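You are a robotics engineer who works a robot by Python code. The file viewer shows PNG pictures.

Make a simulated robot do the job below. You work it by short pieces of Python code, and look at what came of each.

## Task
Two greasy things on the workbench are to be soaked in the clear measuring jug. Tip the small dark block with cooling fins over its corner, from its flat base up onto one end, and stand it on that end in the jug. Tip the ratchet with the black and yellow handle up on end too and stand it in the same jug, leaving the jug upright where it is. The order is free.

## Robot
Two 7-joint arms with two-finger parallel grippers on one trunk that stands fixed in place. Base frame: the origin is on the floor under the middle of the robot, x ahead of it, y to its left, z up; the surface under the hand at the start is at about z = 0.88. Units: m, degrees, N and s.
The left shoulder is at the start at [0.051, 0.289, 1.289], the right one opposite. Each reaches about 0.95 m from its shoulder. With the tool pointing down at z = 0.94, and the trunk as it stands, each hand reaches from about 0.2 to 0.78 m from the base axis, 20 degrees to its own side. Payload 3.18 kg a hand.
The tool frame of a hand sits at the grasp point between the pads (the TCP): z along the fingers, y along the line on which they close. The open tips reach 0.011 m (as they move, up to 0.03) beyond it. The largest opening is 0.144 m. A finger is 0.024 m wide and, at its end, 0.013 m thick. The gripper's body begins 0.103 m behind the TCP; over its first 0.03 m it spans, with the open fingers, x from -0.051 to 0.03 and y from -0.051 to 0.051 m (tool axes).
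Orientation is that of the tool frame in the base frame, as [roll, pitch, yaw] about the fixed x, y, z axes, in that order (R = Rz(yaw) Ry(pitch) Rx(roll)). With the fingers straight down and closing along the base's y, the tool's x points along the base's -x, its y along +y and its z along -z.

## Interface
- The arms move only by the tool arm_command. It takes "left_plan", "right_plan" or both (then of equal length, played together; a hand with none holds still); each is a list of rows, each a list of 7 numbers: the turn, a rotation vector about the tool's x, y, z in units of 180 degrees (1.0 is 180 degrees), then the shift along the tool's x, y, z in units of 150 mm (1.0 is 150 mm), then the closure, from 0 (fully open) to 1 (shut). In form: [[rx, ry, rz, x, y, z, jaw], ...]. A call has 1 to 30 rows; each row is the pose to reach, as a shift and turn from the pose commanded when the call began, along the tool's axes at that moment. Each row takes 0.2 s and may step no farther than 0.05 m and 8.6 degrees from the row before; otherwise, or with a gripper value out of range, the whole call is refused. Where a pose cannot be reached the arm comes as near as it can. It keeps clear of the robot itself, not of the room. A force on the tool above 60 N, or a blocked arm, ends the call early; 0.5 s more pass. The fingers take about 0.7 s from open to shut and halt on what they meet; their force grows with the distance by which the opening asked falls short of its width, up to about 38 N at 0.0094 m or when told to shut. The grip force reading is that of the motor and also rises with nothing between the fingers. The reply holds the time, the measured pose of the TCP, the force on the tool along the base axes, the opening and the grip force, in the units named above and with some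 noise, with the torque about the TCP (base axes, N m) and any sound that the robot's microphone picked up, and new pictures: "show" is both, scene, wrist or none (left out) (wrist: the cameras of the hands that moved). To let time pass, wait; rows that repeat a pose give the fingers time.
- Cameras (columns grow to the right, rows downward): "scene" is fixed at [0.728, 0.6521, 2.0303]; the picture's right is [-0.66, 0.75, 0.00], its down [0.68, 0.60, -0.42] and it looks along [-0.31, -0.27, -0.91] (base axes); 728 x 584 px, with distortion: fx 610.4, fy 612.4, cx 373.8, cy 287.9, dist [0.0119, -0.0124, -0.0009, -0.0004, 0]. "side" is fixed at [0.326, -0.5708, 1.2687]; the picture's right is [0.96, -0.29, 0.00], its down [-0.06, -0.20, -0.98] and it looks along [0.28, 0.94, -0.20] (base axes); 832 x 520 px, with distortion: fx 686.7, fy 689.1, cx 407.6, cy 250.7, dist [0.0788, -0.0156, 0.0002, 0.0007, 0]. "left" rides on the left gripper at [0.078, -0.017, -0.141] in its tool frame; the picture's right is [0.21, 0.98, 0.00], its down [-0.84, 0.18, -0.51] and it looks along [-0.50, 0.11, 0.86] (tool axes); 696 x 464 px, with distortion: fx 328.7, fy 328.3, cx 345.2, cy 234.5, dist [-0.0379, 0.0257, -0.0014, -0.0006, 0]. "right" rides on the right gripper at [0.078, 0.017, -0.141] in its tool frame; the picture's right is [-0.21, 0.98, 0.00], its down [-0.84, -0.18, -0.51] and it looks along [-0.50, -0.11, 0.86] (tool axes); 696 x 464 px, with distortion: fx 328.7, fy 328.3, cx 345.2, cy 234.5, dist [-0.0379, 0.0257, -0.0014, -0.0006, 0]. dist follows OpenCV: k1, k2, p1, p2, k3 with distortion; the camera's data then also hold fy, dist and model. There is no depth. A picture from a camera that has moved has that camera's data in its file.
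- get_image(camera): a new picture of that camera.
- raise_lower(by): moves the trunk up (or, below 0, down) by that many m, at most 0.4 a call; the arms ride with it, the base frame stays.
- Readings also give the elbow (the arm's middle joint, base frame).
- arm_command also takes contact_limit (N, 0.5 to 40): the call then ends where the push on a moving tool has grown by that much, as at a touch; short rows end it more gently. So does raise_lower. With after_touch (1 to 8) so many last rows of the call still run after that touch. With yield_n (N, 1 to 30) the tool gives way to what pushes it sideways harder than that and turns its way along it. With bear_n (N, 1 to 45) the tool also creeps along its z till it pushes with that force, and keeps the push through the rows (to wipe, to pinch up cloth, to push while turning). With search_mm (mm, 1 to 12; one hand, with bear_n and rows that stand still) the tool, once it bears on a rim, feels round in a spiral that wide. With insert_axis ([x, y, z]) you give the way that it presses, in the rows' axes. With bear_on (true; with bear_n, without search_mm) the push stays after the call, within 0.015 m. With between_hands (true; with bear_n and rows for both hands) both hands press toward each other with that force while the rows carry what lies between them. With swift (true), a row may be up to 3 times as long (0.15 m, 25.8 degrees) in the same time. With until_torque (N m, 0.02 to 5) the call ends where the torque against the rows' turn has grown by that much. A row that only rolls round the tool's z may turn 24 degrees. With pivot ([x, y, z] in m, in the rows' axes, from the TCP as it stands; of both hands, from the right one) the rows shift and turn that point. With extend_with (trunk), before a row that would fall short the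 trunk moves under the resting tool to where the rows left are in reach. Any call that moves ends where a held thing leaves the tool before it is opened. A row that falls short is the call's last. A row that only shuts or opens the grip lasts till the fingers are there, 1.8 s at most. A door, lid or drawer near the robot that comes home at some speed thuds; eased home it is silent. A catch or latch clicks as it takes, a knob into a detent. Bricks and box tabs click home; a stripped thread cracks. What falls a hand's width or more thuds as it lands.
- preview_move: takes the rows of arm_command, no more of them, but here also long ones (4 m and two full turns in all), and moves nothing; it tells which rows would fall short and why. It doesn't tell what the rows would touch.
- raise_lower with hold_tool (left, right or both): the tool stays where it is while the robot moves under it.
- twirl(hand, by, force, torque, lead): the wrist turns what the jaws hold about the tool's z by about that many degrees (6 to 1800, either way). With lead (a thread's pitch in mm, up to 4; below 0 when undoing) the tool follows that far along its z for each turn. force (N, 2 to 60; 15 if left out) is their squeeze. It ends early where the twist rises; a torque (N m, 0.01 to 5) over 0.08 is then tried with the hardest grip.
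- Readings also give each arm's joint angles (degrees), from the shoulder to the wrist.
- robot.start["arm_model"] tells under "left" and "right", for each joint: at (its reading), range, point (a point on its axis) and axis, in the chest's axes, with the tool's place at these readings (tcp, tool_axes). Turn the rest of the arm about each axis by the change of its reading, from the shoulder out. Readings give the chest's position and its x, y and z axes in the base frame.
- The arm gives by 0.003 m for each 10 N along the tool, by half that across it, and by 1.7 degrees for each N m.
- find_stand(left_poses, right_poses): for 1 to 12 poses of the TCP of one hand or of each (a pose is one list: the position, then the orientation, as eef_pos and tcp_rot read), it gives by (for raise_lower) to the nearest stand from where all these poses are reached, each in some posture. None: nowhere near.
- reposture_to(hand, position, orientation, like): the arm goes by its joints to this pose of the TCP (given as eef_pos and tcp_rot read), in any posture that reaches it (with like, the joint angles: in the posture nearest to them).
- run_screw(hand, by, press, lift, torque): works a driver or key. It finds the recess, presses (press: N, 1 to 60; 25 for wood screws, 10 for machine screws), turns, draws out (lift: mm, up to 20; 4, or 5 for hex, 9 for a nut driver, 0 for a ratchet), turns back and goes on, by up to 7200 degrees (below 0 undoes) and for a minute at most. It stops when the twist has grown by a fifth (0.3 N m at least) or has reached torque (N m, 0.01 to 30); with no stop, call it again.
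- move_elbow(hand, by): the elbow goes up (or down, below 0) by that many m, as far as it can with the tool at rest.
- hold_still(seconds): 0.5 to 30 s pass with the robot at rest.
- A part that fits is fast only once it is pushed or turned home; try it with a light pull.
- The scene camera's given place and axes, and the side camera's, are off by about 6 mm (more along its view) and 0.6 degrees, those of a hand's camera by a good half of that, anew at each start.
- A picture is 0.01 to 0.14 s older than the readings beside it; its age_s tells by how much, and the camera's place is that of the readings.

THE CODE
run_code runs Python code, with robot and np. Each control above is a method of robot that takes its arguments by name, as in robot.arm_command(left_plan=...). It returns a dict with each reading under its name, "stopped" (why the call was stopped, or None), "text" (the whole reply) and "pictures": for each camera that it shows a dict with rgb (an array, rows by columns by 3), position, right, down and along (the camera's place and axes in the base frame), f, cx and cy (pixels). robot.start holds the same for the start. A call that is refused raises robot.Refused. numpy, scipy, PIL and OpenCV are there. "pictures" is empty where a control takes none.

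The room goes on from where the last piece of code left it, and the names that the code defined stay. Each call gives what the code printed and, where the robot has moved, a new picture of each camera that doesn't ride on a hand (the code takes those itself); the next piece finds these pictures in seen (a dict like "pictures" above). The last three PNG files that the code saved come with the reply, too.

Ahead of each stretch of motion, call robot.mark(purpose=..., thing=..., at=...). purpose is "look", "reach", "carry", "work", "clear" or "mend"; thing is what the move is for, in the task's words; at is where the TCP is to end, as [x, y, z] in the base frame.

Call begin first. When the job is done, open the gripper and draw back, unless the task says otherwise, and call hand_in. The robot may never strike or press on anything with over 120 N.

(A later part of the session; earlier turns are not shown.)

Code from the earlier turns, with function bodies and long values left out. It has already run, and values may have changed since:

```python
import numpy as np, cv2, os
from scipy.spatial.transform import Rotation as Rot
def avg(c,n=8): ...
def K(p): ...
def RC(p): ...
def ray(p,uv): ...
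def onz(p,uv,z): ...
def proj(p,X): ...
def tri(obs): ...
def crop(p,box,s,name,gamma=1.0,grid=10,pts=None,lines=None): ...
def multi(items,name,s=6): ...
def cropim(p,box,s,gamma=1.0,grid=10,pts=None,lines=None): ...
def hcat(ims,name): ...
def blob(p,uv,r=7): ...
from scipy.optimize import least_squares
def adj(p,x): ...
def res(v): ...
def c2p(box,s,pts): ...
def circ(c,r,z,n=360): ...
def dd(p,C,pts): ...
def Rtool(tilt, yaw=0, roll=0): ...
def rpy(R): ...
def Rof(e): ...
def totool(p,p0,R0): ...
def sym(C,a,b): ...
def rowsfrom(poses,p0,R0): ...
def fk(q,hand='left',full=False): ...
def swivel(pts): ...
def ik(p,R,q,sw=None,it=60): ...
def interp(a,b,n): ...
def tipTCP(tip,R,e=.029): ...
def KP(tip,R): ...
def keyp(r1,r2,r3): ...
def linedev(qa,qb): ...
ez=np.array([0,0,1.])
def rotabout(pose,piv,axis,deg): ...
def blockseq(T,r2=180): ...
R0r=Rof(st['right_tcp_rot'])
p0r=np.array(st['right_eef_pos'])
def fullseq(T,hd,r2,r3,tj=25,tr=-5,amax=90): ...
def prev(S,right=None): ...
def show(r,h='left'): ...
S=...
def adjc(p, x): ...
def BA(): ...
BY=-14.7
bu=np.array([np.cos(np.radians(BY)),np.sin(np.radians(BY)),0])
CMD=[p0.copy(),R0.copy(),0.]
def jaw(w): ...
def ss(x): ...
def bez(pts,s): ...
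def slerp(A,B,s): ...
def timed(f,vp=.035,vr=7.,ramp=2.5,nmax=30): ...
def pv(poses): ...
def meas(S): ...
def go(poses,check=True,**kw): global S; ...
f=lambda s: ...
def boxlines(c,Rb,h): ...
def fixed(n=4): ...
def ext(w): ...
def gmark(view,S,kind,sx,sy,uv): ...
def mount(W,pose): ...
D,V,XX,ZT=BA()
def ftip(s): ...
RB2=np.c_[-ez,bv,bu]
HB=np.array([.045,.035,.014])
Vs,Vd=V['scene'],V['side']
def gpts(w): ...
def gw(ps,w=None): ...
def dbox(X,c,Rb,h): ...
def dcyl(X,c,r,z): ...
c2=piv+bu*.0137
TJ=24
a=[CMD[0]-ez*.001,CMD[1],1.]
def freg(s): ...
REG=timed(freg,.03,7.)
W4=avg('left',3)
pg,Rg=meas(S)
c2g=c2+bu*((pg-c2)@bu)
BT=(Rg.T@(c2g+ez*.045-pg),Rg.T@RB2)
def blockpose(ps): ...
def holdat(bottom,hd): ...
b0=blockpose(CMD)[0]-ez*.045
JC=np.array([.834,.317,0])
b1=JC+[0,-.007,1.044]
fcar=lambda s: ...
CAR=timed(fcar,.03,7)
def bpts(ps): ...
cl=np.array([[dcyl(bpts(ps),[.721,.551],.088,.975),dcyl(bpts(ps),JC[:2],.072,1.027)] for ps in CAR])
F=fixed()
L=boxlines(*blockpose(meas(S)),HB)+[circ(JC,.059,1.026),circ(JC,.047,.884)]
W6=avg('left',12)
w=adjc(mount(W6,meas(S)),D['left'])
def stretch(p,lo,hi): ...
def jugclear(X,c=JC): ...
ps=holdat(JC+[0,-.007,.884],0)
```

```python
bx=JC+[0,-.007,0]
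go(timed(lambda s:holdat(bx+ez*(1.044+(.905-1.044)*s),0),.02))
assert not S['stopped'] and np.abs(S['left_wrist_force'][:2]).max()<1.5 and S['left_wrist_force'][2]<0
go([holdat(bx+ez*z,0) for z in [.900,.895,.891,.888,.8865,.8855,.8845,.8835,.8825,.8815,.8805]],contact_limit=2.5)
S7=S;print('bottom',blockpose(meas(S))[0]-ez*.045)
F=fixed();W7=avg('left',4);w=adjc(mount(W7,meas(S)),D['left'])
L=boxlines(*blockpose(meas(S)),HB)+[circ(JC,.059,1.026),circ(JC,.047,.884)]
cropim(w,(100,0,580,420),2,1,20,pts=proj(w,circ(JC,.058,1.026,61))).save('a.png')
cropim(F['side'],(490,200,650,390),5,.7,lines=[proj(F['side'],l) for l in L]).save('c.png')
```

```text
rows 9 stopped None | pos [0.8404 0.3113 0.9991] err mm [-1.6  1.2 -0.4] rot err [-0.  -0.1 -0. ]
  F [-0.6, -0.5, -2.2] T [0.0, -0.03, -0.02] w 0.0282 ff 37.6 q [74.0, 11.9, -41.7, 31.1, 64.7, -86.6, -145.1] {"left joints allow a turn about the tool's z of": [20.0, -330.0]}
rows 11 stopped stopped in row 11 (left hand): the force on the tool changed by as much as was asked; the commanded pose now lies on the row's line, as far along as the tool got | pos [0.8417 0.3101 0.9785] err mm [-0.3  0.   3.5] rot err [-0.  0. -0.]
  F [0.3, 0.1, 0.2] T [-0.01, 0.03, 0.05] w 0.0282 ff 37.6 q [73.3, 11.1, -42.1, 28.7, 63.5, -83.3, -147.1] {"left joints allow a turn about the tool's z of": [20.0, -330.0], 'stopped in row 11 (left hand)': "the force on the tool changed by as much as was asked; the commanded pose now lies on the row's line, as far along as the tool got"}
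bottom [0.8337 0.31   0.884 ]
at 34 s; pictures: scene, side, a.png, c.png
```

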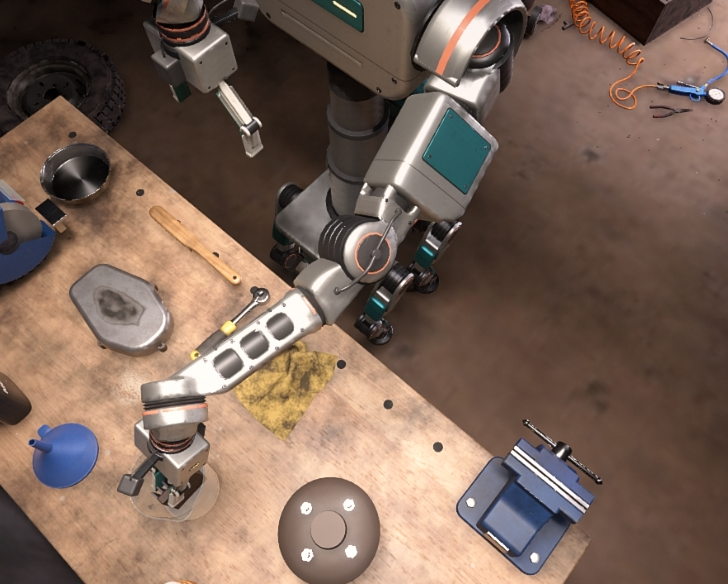

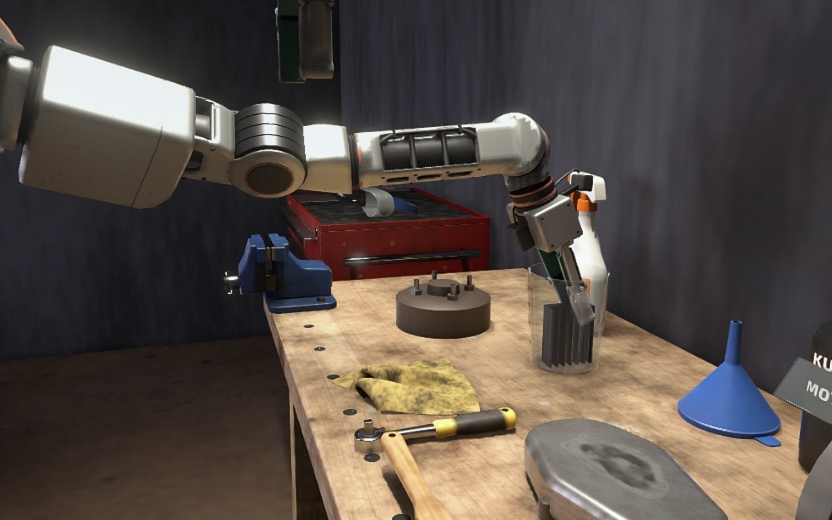

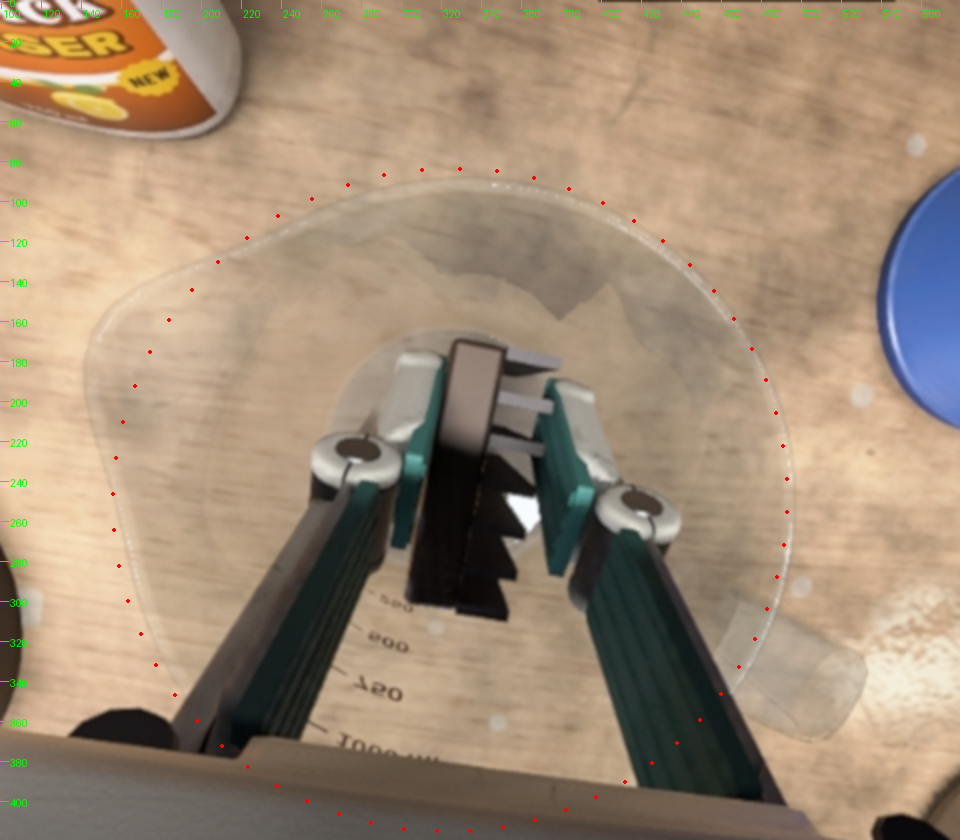

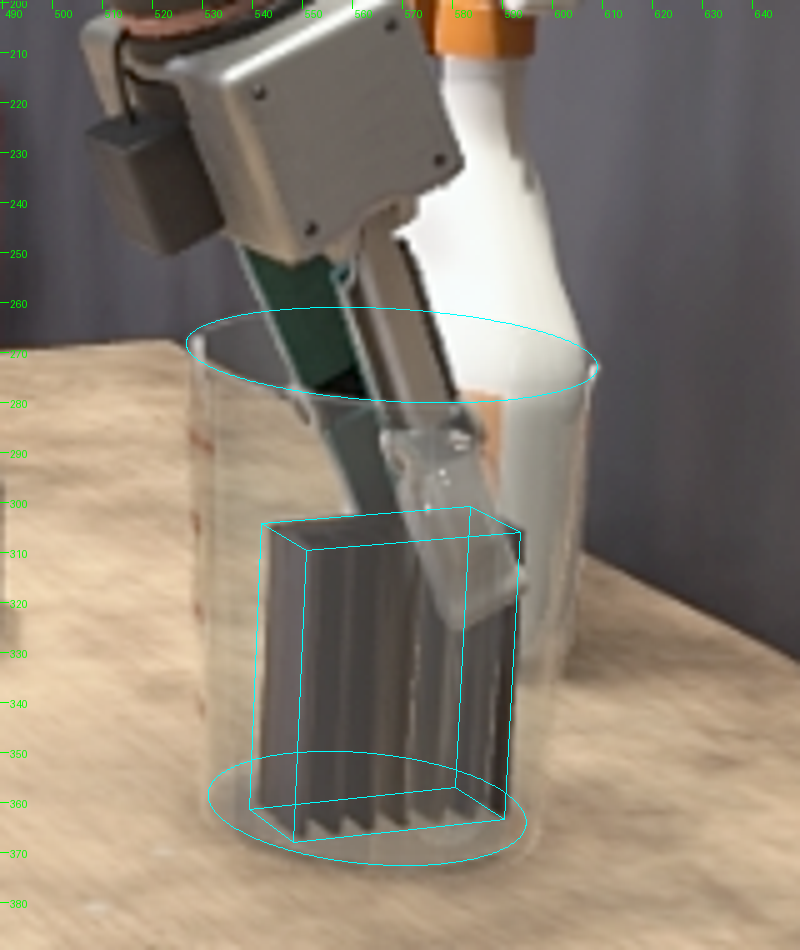

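```python
rp=c2p((100,0),2,[(500,185),(600,208),(700,284),(760,375),(792,480),(790,545),(770,615),(737,690),(400,188),(330,205),(128,560),(150,635),(178,695)])
s=least_squares(lambda x:dd(w,circ(x[:2],x[2],1.026),rp),[.834,.317,.057],diff_step=1e-3);print(s.x,s.fun.round(1));JC2=np.r_[s.x[:2],0]
cropim(stretch(w,np.array([110,85,60]),[235,205,175]),(235,135,415,310),6,1,10,pts=np.r_[proj(w,circ(JC2,.047,.884,41))]).save('a.png')
cropim(w,(100,0,580,420),3,1,20,pts=proj(w,circ(JC2,s.x[2],1.026,61))).save('b.png')
for dy in [0,-.002,-.003,-.004]:
  for dx in [0,.002]:
    ps=(CMD[0]+[dx,dy,0],CMD[1],1);print(dx,dy,jugclear(gw(ps,.028),JC2),jugclear(gw(ps,.034),JC2),jugclear(bpts(ps),JC2))
print('ratchet')
Vr=V['right']
for y,xl,xr in [(240,238,397),(500,328,381),(650,318,424),(720,331,433),(800,334,455),(900,346,468),(950,353,477)]:
    a_,b_=[onz(Vr,uv,.892) for uv in c2p((360,110),8,[(xl,y),(xr,y)])];print((a_+b_)/2,np.linalg.norm(a_-b_))
def ony(p,uv,y): d=ray(p,uv);o=p['position'];return o+d*(y-o[1])/d[1]
for nm,xy in dict(headTL=(118,270),headBL=(120,348),headTR=(286,262),sqtop=(198,183),col_t=(640,176),col_b=(640,287),h_t=(900,122),h_b=(900,258),end=(1086,165),sh_t=(500,220),sh_b=(500,285)).items():
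    print(nm,ony(Vd,c2p((335,390),6,[xy])[0],.1454))
```

```text
[0.8326 0.3155 0.0577] [ 0.6 -1.5  1.   1.7 -0.8 -0.5  1.1 -1.3  0.4 -1.4  0.4  1.1 -0.8]
0 0 0.006022775095972127 0.003782202887272941 0.005983921402456585
0.002 0 0.004586787060290573 0.002407367006716621 0.00421320616176734
0 -0.002 0.004587960752781353 0.0022906935453517255 0.004997402108817835
0.002 -0.002 0.0031943482151832667 0.0009561871368115871 0.0032666119269314786
0 -0.003 0.0038553656221667273 0.0015316878856032265 0.00447744120478398
0.002 -0.003 0.0024824524565283043 0.00021682089993118464 0.0027669919778161717
0 -0.004 0.0031132525645347423 0.000764372408346127 0.003940531910371914
0.002 -0.004 0.001760698407808188 -0.0005312119326739209 0.0022506002976038705
ratchet
[0.4889 0.1459 0.892 ] 0.033215766855697486
[0.547  0.1461 0.892 ] 0.011641885552653627
[0.5831 0.1451 0.892 ] 0.024002106334798847
[0.6008 0.1454 0.892 ] 0.023436190530642585
[0.6217 0.1457 0.892 ] 0.028279068058960768
[0.6488 0.1454 0.892 ] 0.029139446672604038
[0.6628 0.1457 0.892 ] 0.029948065959860857
headTL [0.4728 0.1454 0.8969]
headBL [0.4731 0.1454 0.8809]
headTR [0.5059 0.1454 0.8939]
sqtop [0.4886 0.1454 0.9125]
col_t [0.5782 0.1454 0.902 ]
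col_b [0.5785 0.1454 0.8785]
h_t [0.6335 0.1454 0.9065]
h_b [0.6342 0.1454 0.8771]
end [0.6748 0.1454 0.892 ]
sh_t [0.5492 0.1454 0.8967]
sh_b [0.5493 0.1454 0.883 ]
at 34 s; pictures: a.png, b.png
```

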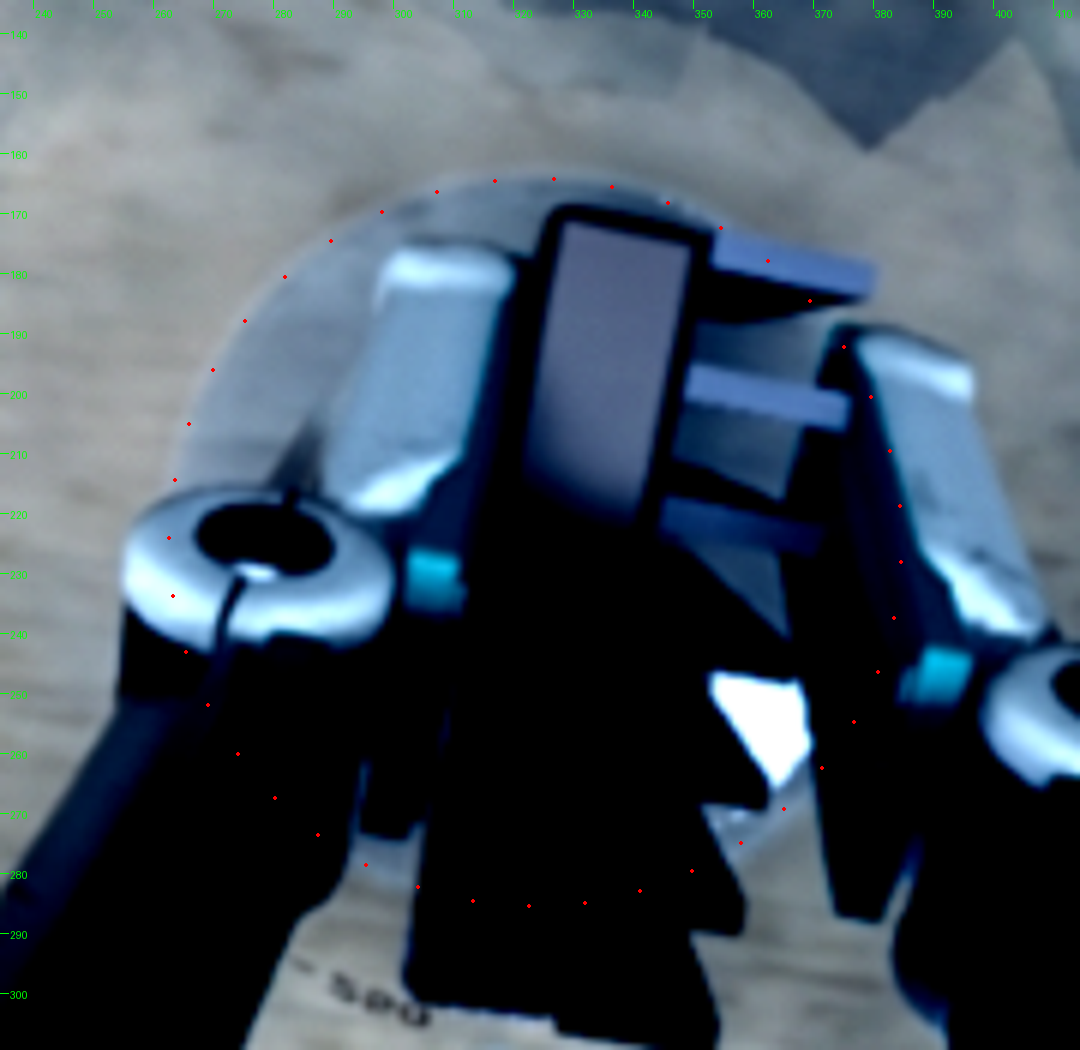

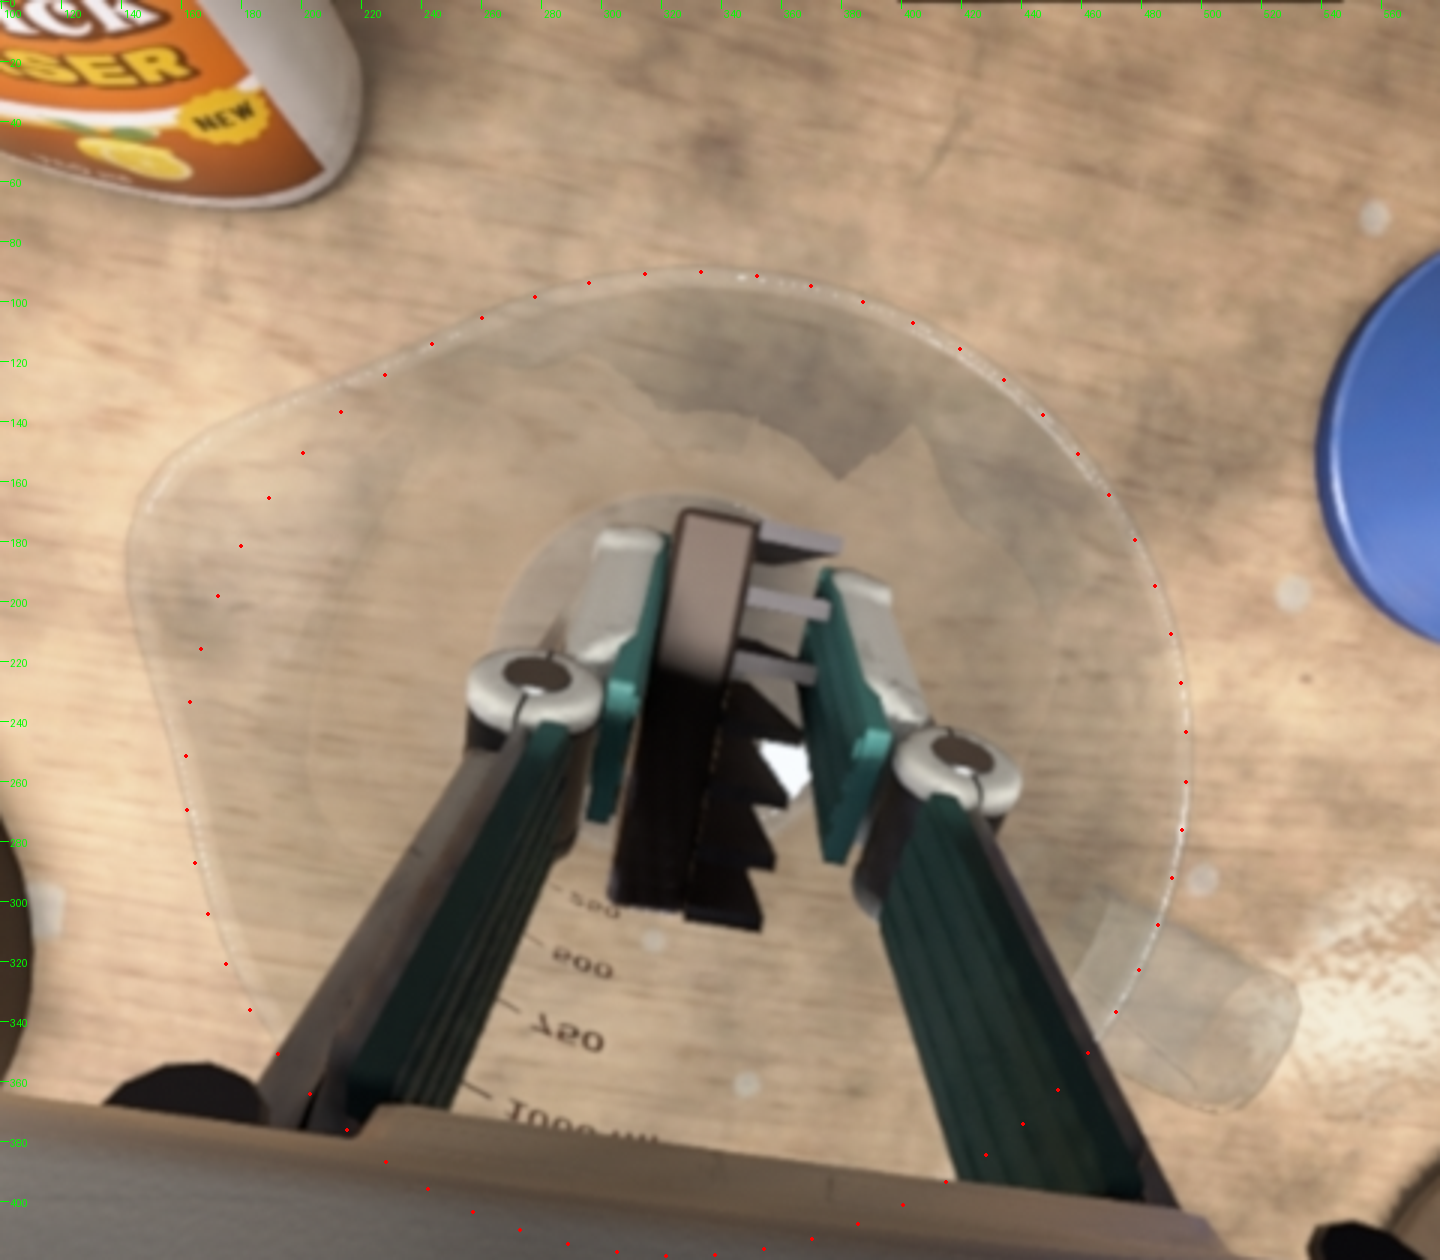

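```python
JC=JC2
RY=.1456;TR=-5
Rr=Rtool(TR,0,180);tipr=np.array([.646,RY,ZT+.0035])
a=list(CMD);tip1=a[0]+a[1][:,2]*.0303
WO=.0345
def fout(s):
    tip=bez([tip1,tip1+[-.012,0,.04],tip1+[-.025,.004,.075],tip1+[-.04,0,.10]],s)
    return (tip-a[1][:,2]*.0303,a[1],jaw(WO))
tipo=tip1+[-.04,0,.10];tiph=tipr+ez*.05
def fto(s):
    R=slerp(a[1],Rr,ss(s/.9));tip=bez([tipo,tipo+[-.025,-.008,.04],tiph+[.01,.02,.16],tiph],s)
    return (tip-R[:,2]*.0303,R,jaw(WO+(.056-WO)*ss(s*2)))
OUT=timed(lambda s:fout(s/.3) if s<.3 else fto((s-.3)/.7),.025,6,ramp=4)
RH=gpts(.144)@R0r.T+p0r
def segd(X,a,b):
    t=np.clip((X-a)@(b-a)/((b-a)@(b-a)),0,1);return np.linalg.norm(X-a-np.outer(t,b-a),axis=1).min()
def armcheck(poses,q):
    o=[]
    for ps in poses:
        q,e,pts=ik(ps[0],ps[1],q);o.append([segd(RH,pts[1],pts[3]),segd(RH,pts[3],pts[5]),segd(RH,pts[5],ps[0]),dbox(RH,ps[0]+ps[1]@[.08,-.017,-.15],ps[1],np.array([.025,.025,.025])),q[3]])
    return np.array(o),q
print(len(OUT),[round(jugclear(gw(fout(s)),JC),4) for s in np.linspace(0,1,11)],min(dcyl(gw(fto(s)),JC[:2],.10,1.026) for s in np.linspace(0,1,21)))
o,q=armcheck(OUT,S['left_joint angles']);print(o.min(0),q)
# ratchet model in the world as it lies
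HC=np.array([.4891,.1457,ZT+.0085]);sl=np.radians(1.3);ru=np.array([np.cos(sl),0,np.sin(sl)]);rn=np.array([-np.sin(sl),0,np.cos(sl)]);rv=np.array([0,1.,0])
tt=np.linspace(0,2*np.pi,72)
HEAD=np.array([.0166*(np.cos(t)*ru+np.sin(t)*rv)+rn*h for t in tt for h in(-.008,.008)])
def rtip(s,g,phi):
    Qf=Rot.from_euler('z',-phi,degrees=True).as_matrix()@Rot.from_euler('y',-88.7,degrees=True).as_matrix()
    Qs=slerp(np.eye(3),Qf,s);low=(HEAD@Qs.T)[:,2].min()
    e0=-.0166*ru-.008*rn;c=HC+e0-Qs@e0;c[2]=HC[2]+HEAD[:,2].min()-low
    return (c+Qs@(g[0]-HC),Qs@g[1],1.)
gr=(tipr-Rr[:,2]*.0303,Rr)
for phi in[0,30,45,60]:
    T=[rtip(s,gr,phi) for s in np.linspace(0,1,9)];o,qq=armcheck(T,q)
    fin=[KP([.845,.345,1.22],Rtool(83.7,0,180))+(1,),KP([.845,.345,1.055],Rtool(83.7,0,180))+(1,)]
    print(phi,o.min(0),o.max(0)[4],qq.round(),T[4][0],pv(OUT[1::2]+T+fin)[:200])
```

```text
20 [np.float64(0.0036), np.float64(0.0061), np.float64(0.0059), np.float64(0.01), np.float64(0.012), np.float64(0.0148), np.float64(0.0162), np.float64(0.0173), 1, 1, 1] 0.01970094724284177
[ 0.1886  0.1493  0.2483  0.3175 31.1061] [  62.7281    6.8325  -44.1433   59.21    102.4007 -142.9976  -89.1242]
0 [ 0.2158  0.0661  0.0661  0.0566 56.0355] 143.19227075215574 [  31.   36.  -86.  142.  -10. -121.  -63.] [0.575  0.1456 1.0274] every row is in reach
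30 [ 0.2158  0.0783  0.0783  0.0662 56.0355] 145.65091255130972 [ -15.   44.  -26.  145.   -5.  -35. -128.] [0.5756 0.1343 1.0267] left hand would fall short: row 18, 19 (row 18: joint 4 at its end (1 is at the shoulder); short by 0.018 m and 5.0 degrees; another posture of the arm reaches the last pose; with extend_with the robo
45 [ 0.2158  0.0946  0.0946  0.0814 56.0355] 140.3499309897891 [ -16.   46.  -13.  138.   57.  -22. -186.] [0.5763 0.1283 1.0258] every row is in reach
60 [ 0.2158  0.1149  0.1149  0.1004 56.0355] 131.84839244704486 [ -10.   27.    3.  128.  107.  -63. -215.] [0.5772 0.1219 1.0245] every row is in reach
at 34 s; pictures: scene, side
```

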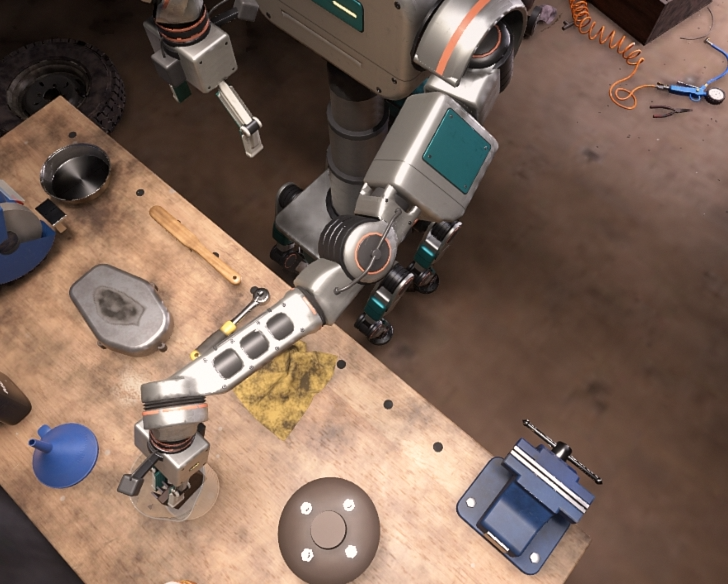

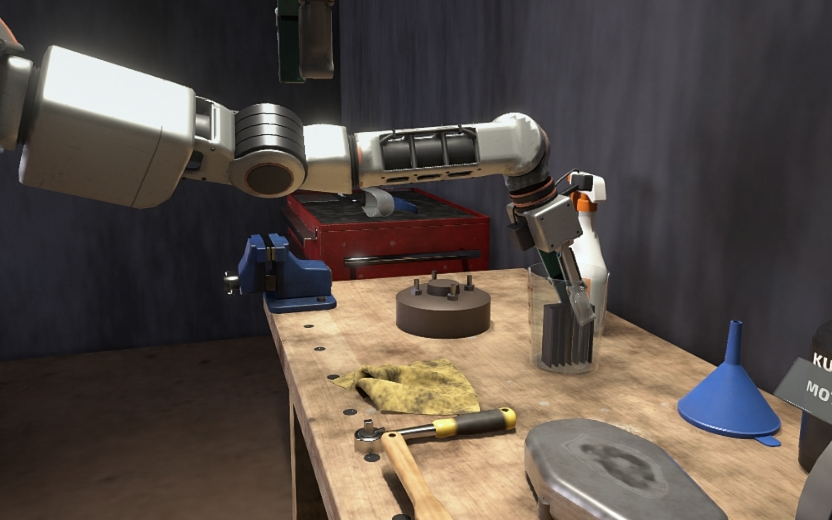

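```python
OUT1=timed(fout,.02,6,ramp=3.5)
robot.mark(purpose='clear',thing='small dark block with cooling fins',at=[float(x) for x in OUT1[-1][0]])
go([(a[0],a[1],jaw(WO))],check=False)
assert .031<S['left_gripper_width']<.038 and np.abs(S['left_wrist_force']).max()<2
go(OUT1)
S8=S;F=fixed();W8=avg('left',6);w=adjc(mount(W8,meas(S)),D['left'])
BJ=blockpose(meas(S7));L=boxlines(*BJ,HB)
cropim(w,(140,0,520,340),3,1,20,pts=np.r_[proj(w,circ(JC,.0577,1.026,61)),proj(w,circ(JC,.047,.884,41))],lines=[proj(w,l) for l in L]).save('a.png')
cropim(F['side'],(490,200,650,390),5,.7).save('c.png')
```

```text
rows 1 stopped None | pos [0.8416 0.31   0.9785] err mm [-0.1 -0.1  0. ] rot err [0. 0. 0.]
  F [-0.6, 0.3, -0.7] T [-0.02, 0.02, 0.03] w 0.0343 ff 0.0 q [73.3, 11.1, -42.1, 28.6, 63.6, -83.3, -147.1] {'left_mean force': [0.1, 0.25, -0.1], 'right_mean force': [0.26, -0.17, -0.1], "left joints allow a turn about the tool's z of": [20.0, -330.0]}
rows 9 stopped None | pos [0.8021 0.309  1.0796] err mm [ 0.4 -1.1  1.1] rot err [ 0.09 -0.3   0.04]
  F [-0.2, -0.4, 0.1] T [0.0, 0.01, -0.03] w 0.0343 ff 0.1 q [71.0, 18.9, -37.5, 55.4, 73.3, -109.1, -128.0] {"left joints allow a turn about the tool's z of": [40.0, -320.0]}
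at 37 s; pictures: scene, side, a.png, c.png
```

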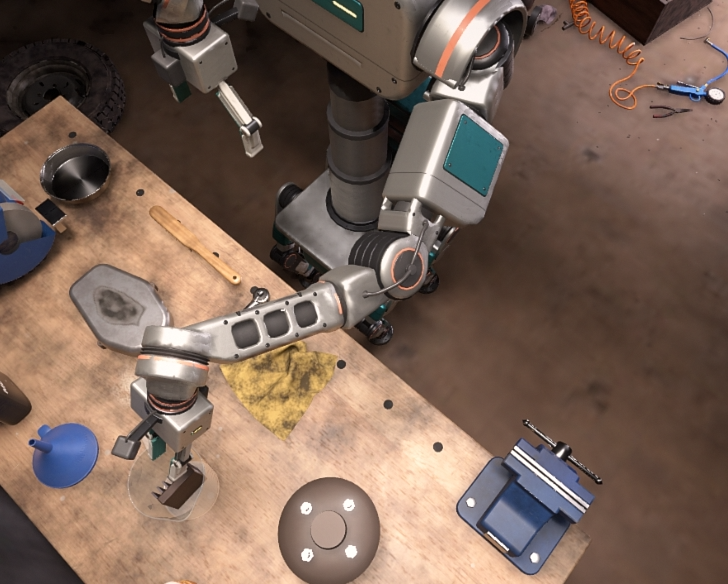

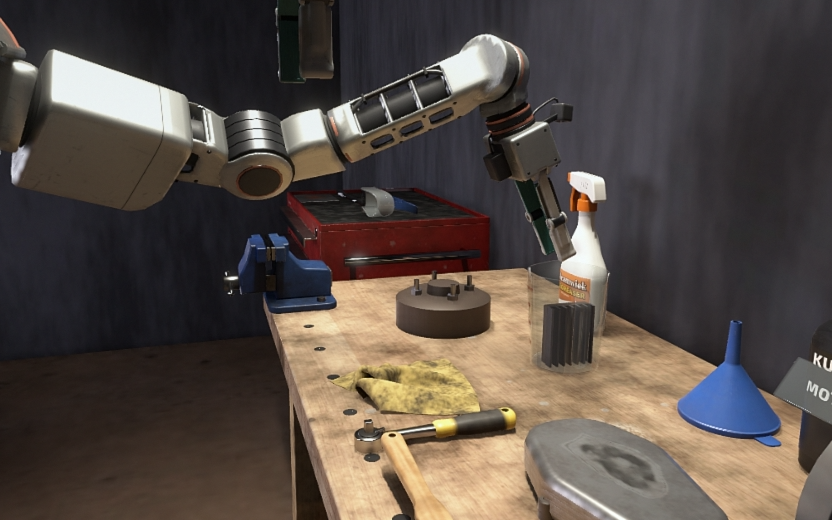

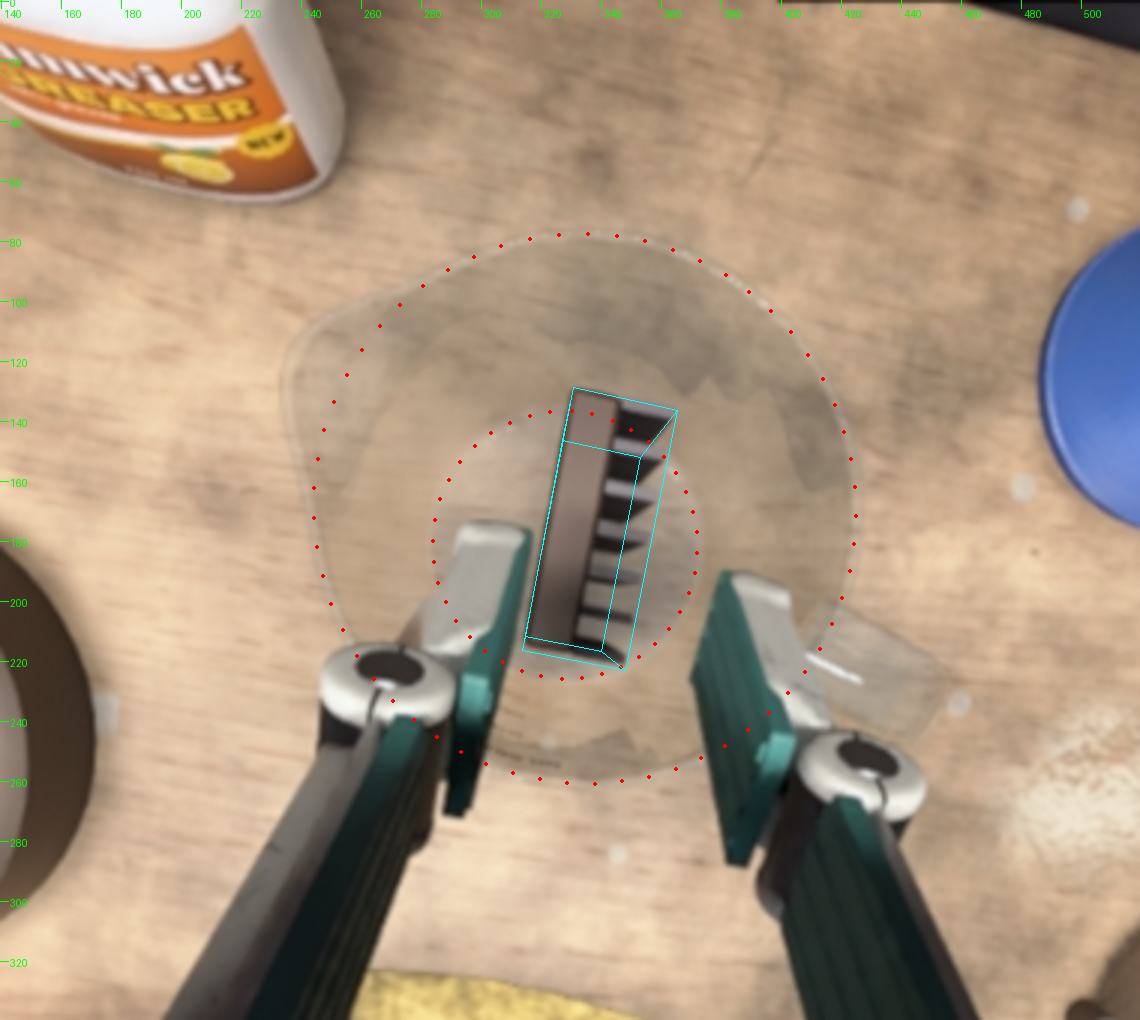

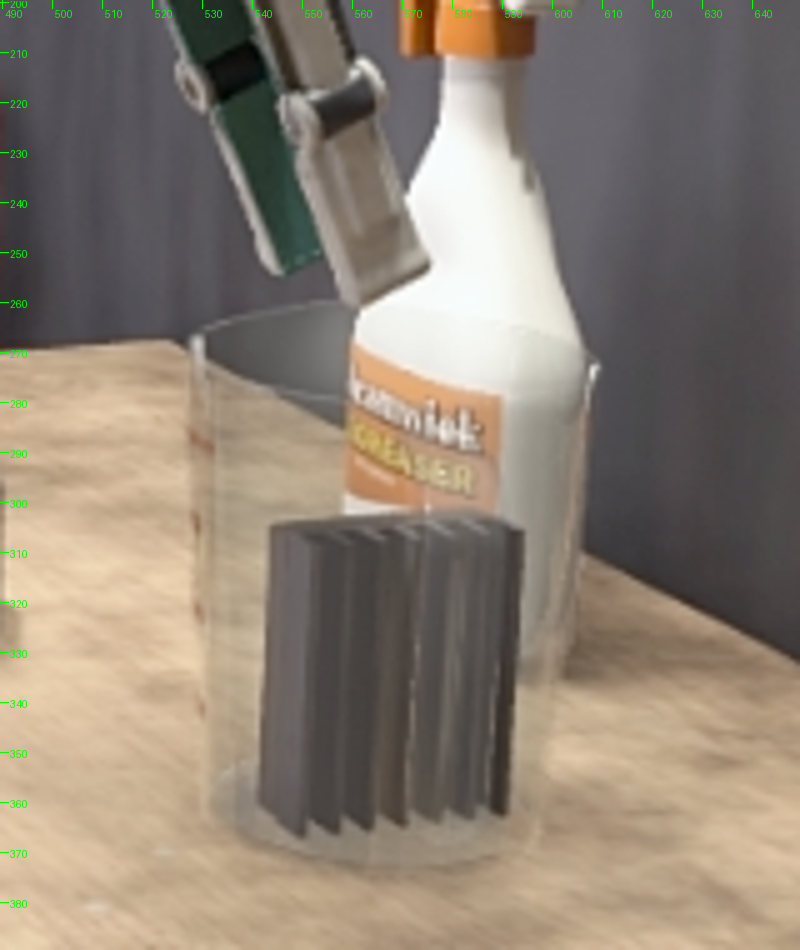

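```python
a=list(CMD)
def fto(s):
    R=slerp(a[1],Rr,ss(s/.8));tip=bez([tipo,tipo+[-.06,-.03,.025],tipr+[.01,.015,.19],tipr+ez*.08,tipr+ez*.04,tipr],s)
    return (tip-R[:,2]*.0303,R,jaw(WO+(.048-WO)*ss(s*2)))
TO=timed(fto,.03,6,ramp=3.5)
print(len(TO),min(dcyl(gw(fto(s)),JC[:2],.10,1.026) for s in np.linspace(0,1,21)))
print(np.array([p+R[:,2]*.0303 for p,R,j in TO])[-5:])
RP=[(p0r+np.array([0,-.12,0])*ss((i+1)/9),R0r,0.) for i in range(len(TO))]
T=[rtip(s,gr,0) for s in np.linspace(0,1,9)]
t=robot.preview_move(left_plan=rowsfrom(TO+T+fin,CMD[0],CMD[1]),right_plan=rowsfrom(RP+[RP[-1]]*(len(T)+2),p0r,R0r))['text'];print(t)
assert 'every row' in t
robot.mark(purpose='reach',thing='ratchet with the black and yellow handle',at=[float(x) for x in TO[-1][0]])
go(TO,check=False,right_plan=rowsfrom(RP,p0r,R0r));print(S['right_eef_pos'])
S9=S;F=fixed();W9=avg('left',6);w=adjc(mount(W9,meas(S)),D['left'])
L=[HC+HEAD[0::2],HC+HEAD[1::2],np.array([HC,HC+ru*.186])]
cropim(w,(200,90,480,420),4,.8,20,lines=[proj(w,l) for l in L]).save('a.png')
cropim(F['side'],(335,340,545,475),6,.8,lines=[proj(F['side'],l) for l in L]).save('c.png')
```

```text
15 0.01970094724284177
[[0.6509 0.1519 0.9544]
 [0.6472 0.1472 0.927 ]
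 [0.6461 0.1458 0.9046]
 [0.646  0.1456 0.8902]
 [0.646  0.1456 0.8838]]
every row is in reach
rows 15 stopped None | pos [0.6489 0.1467 0.9145] err mm [0.3 1.1 0.5] rot err [-0.1  -0.    0.11]
  F [0.1, -1.0, 0.8] T [0.05, 0.03, 0.0] w 0.0475 ff 0.0 q [60.9, 7.4, -48.2, 55.8, 95.0, -130.7, -98.6] {"left joints allow a turn about the tool's z of": [70.0, -270.0], "right joints allow a turn about the tool's z of": [330.0, -30.0]}
[0.4131, -0.0506, 1.298]
at 41 s; pictures: scene, side, a.png, c.png
```

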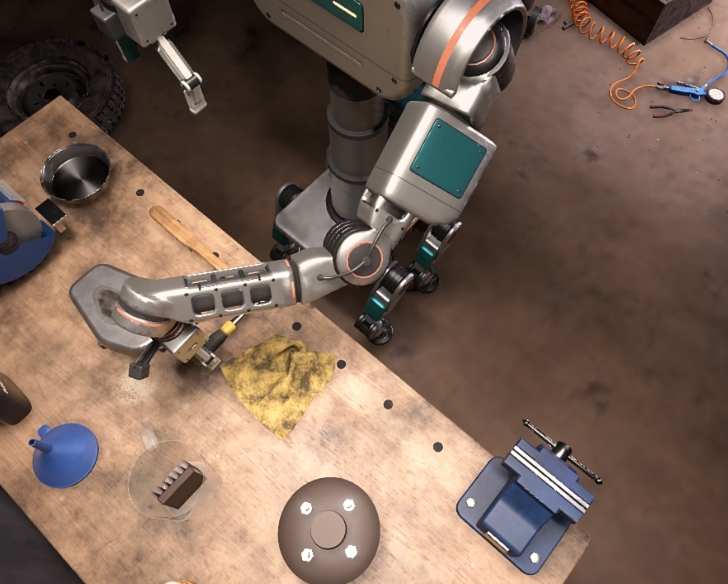

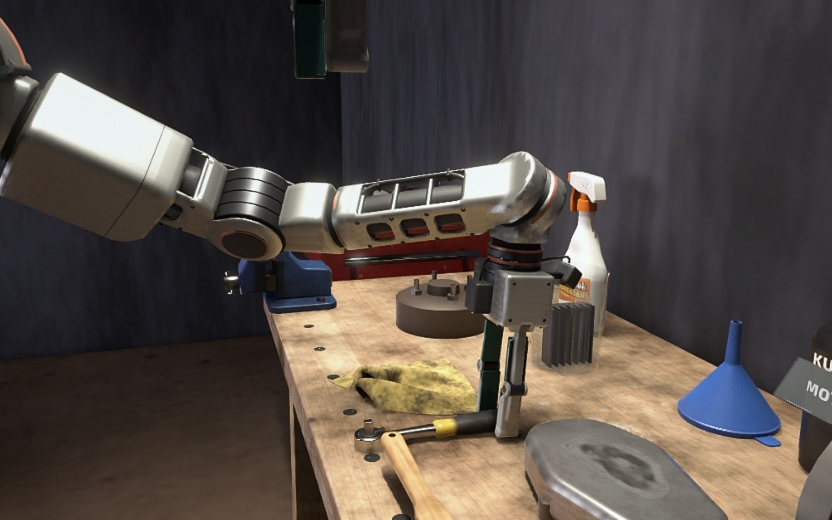

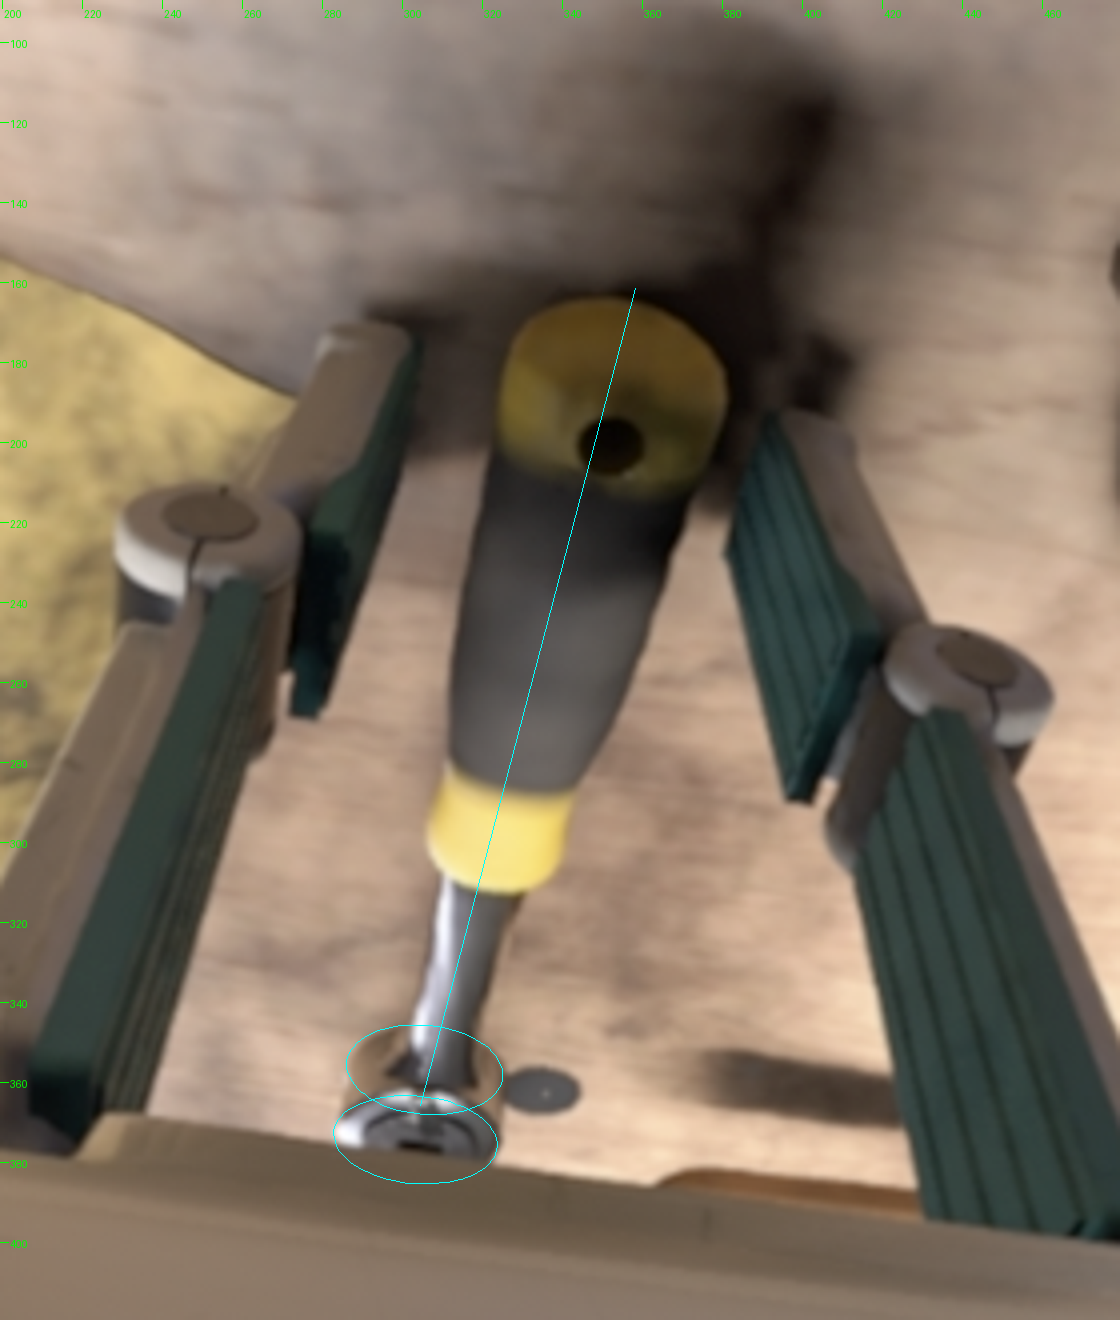

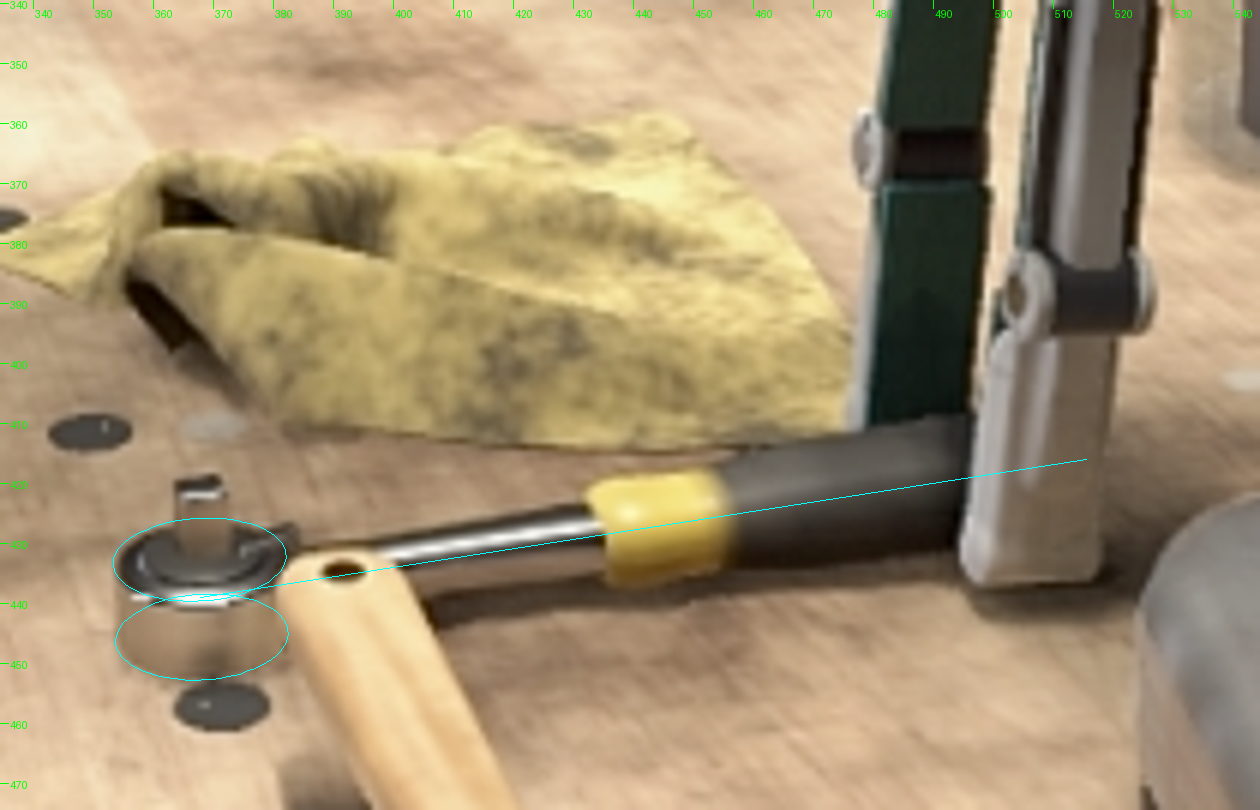

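```python
go([(CMD[0],CMD[1],1.)],check=False)
S10=S;F=fixed();W10=avg('left',6);w=adjc(mount(W10,meas(S)),D['left'])
hcat([cropim(w,(240,140,420,400),4,.8,20,lines=[proj(w,l) for l in L]),cropim(F['side'],(335,380,545,475),5,.8,lines=[proj(F['side'],l) for l in L])],'a.png')
```

```text
rows 1 stopped None | pos [0.6489 0.147  0.9144] err mm [0.3 1.4 0.4] rot err [-0.1  -0.2   0.21]
  F [0.9, 0.5, 0.2] T [0.0, 0.0, 0.03] w 0.0294 ff 37.8 q [60.9, 7.4, -48.2, 55.9, 94.9, -130.7, -98.5] {'left_mean force': [0.12, -0.02, 0.11], 'right_mean force': [0.11, 0.2, 0.0], "left joints allow a turn about the tool's z of": [70.0, -270.0]}
at 42 s; pictures: scene, side, a.png
```

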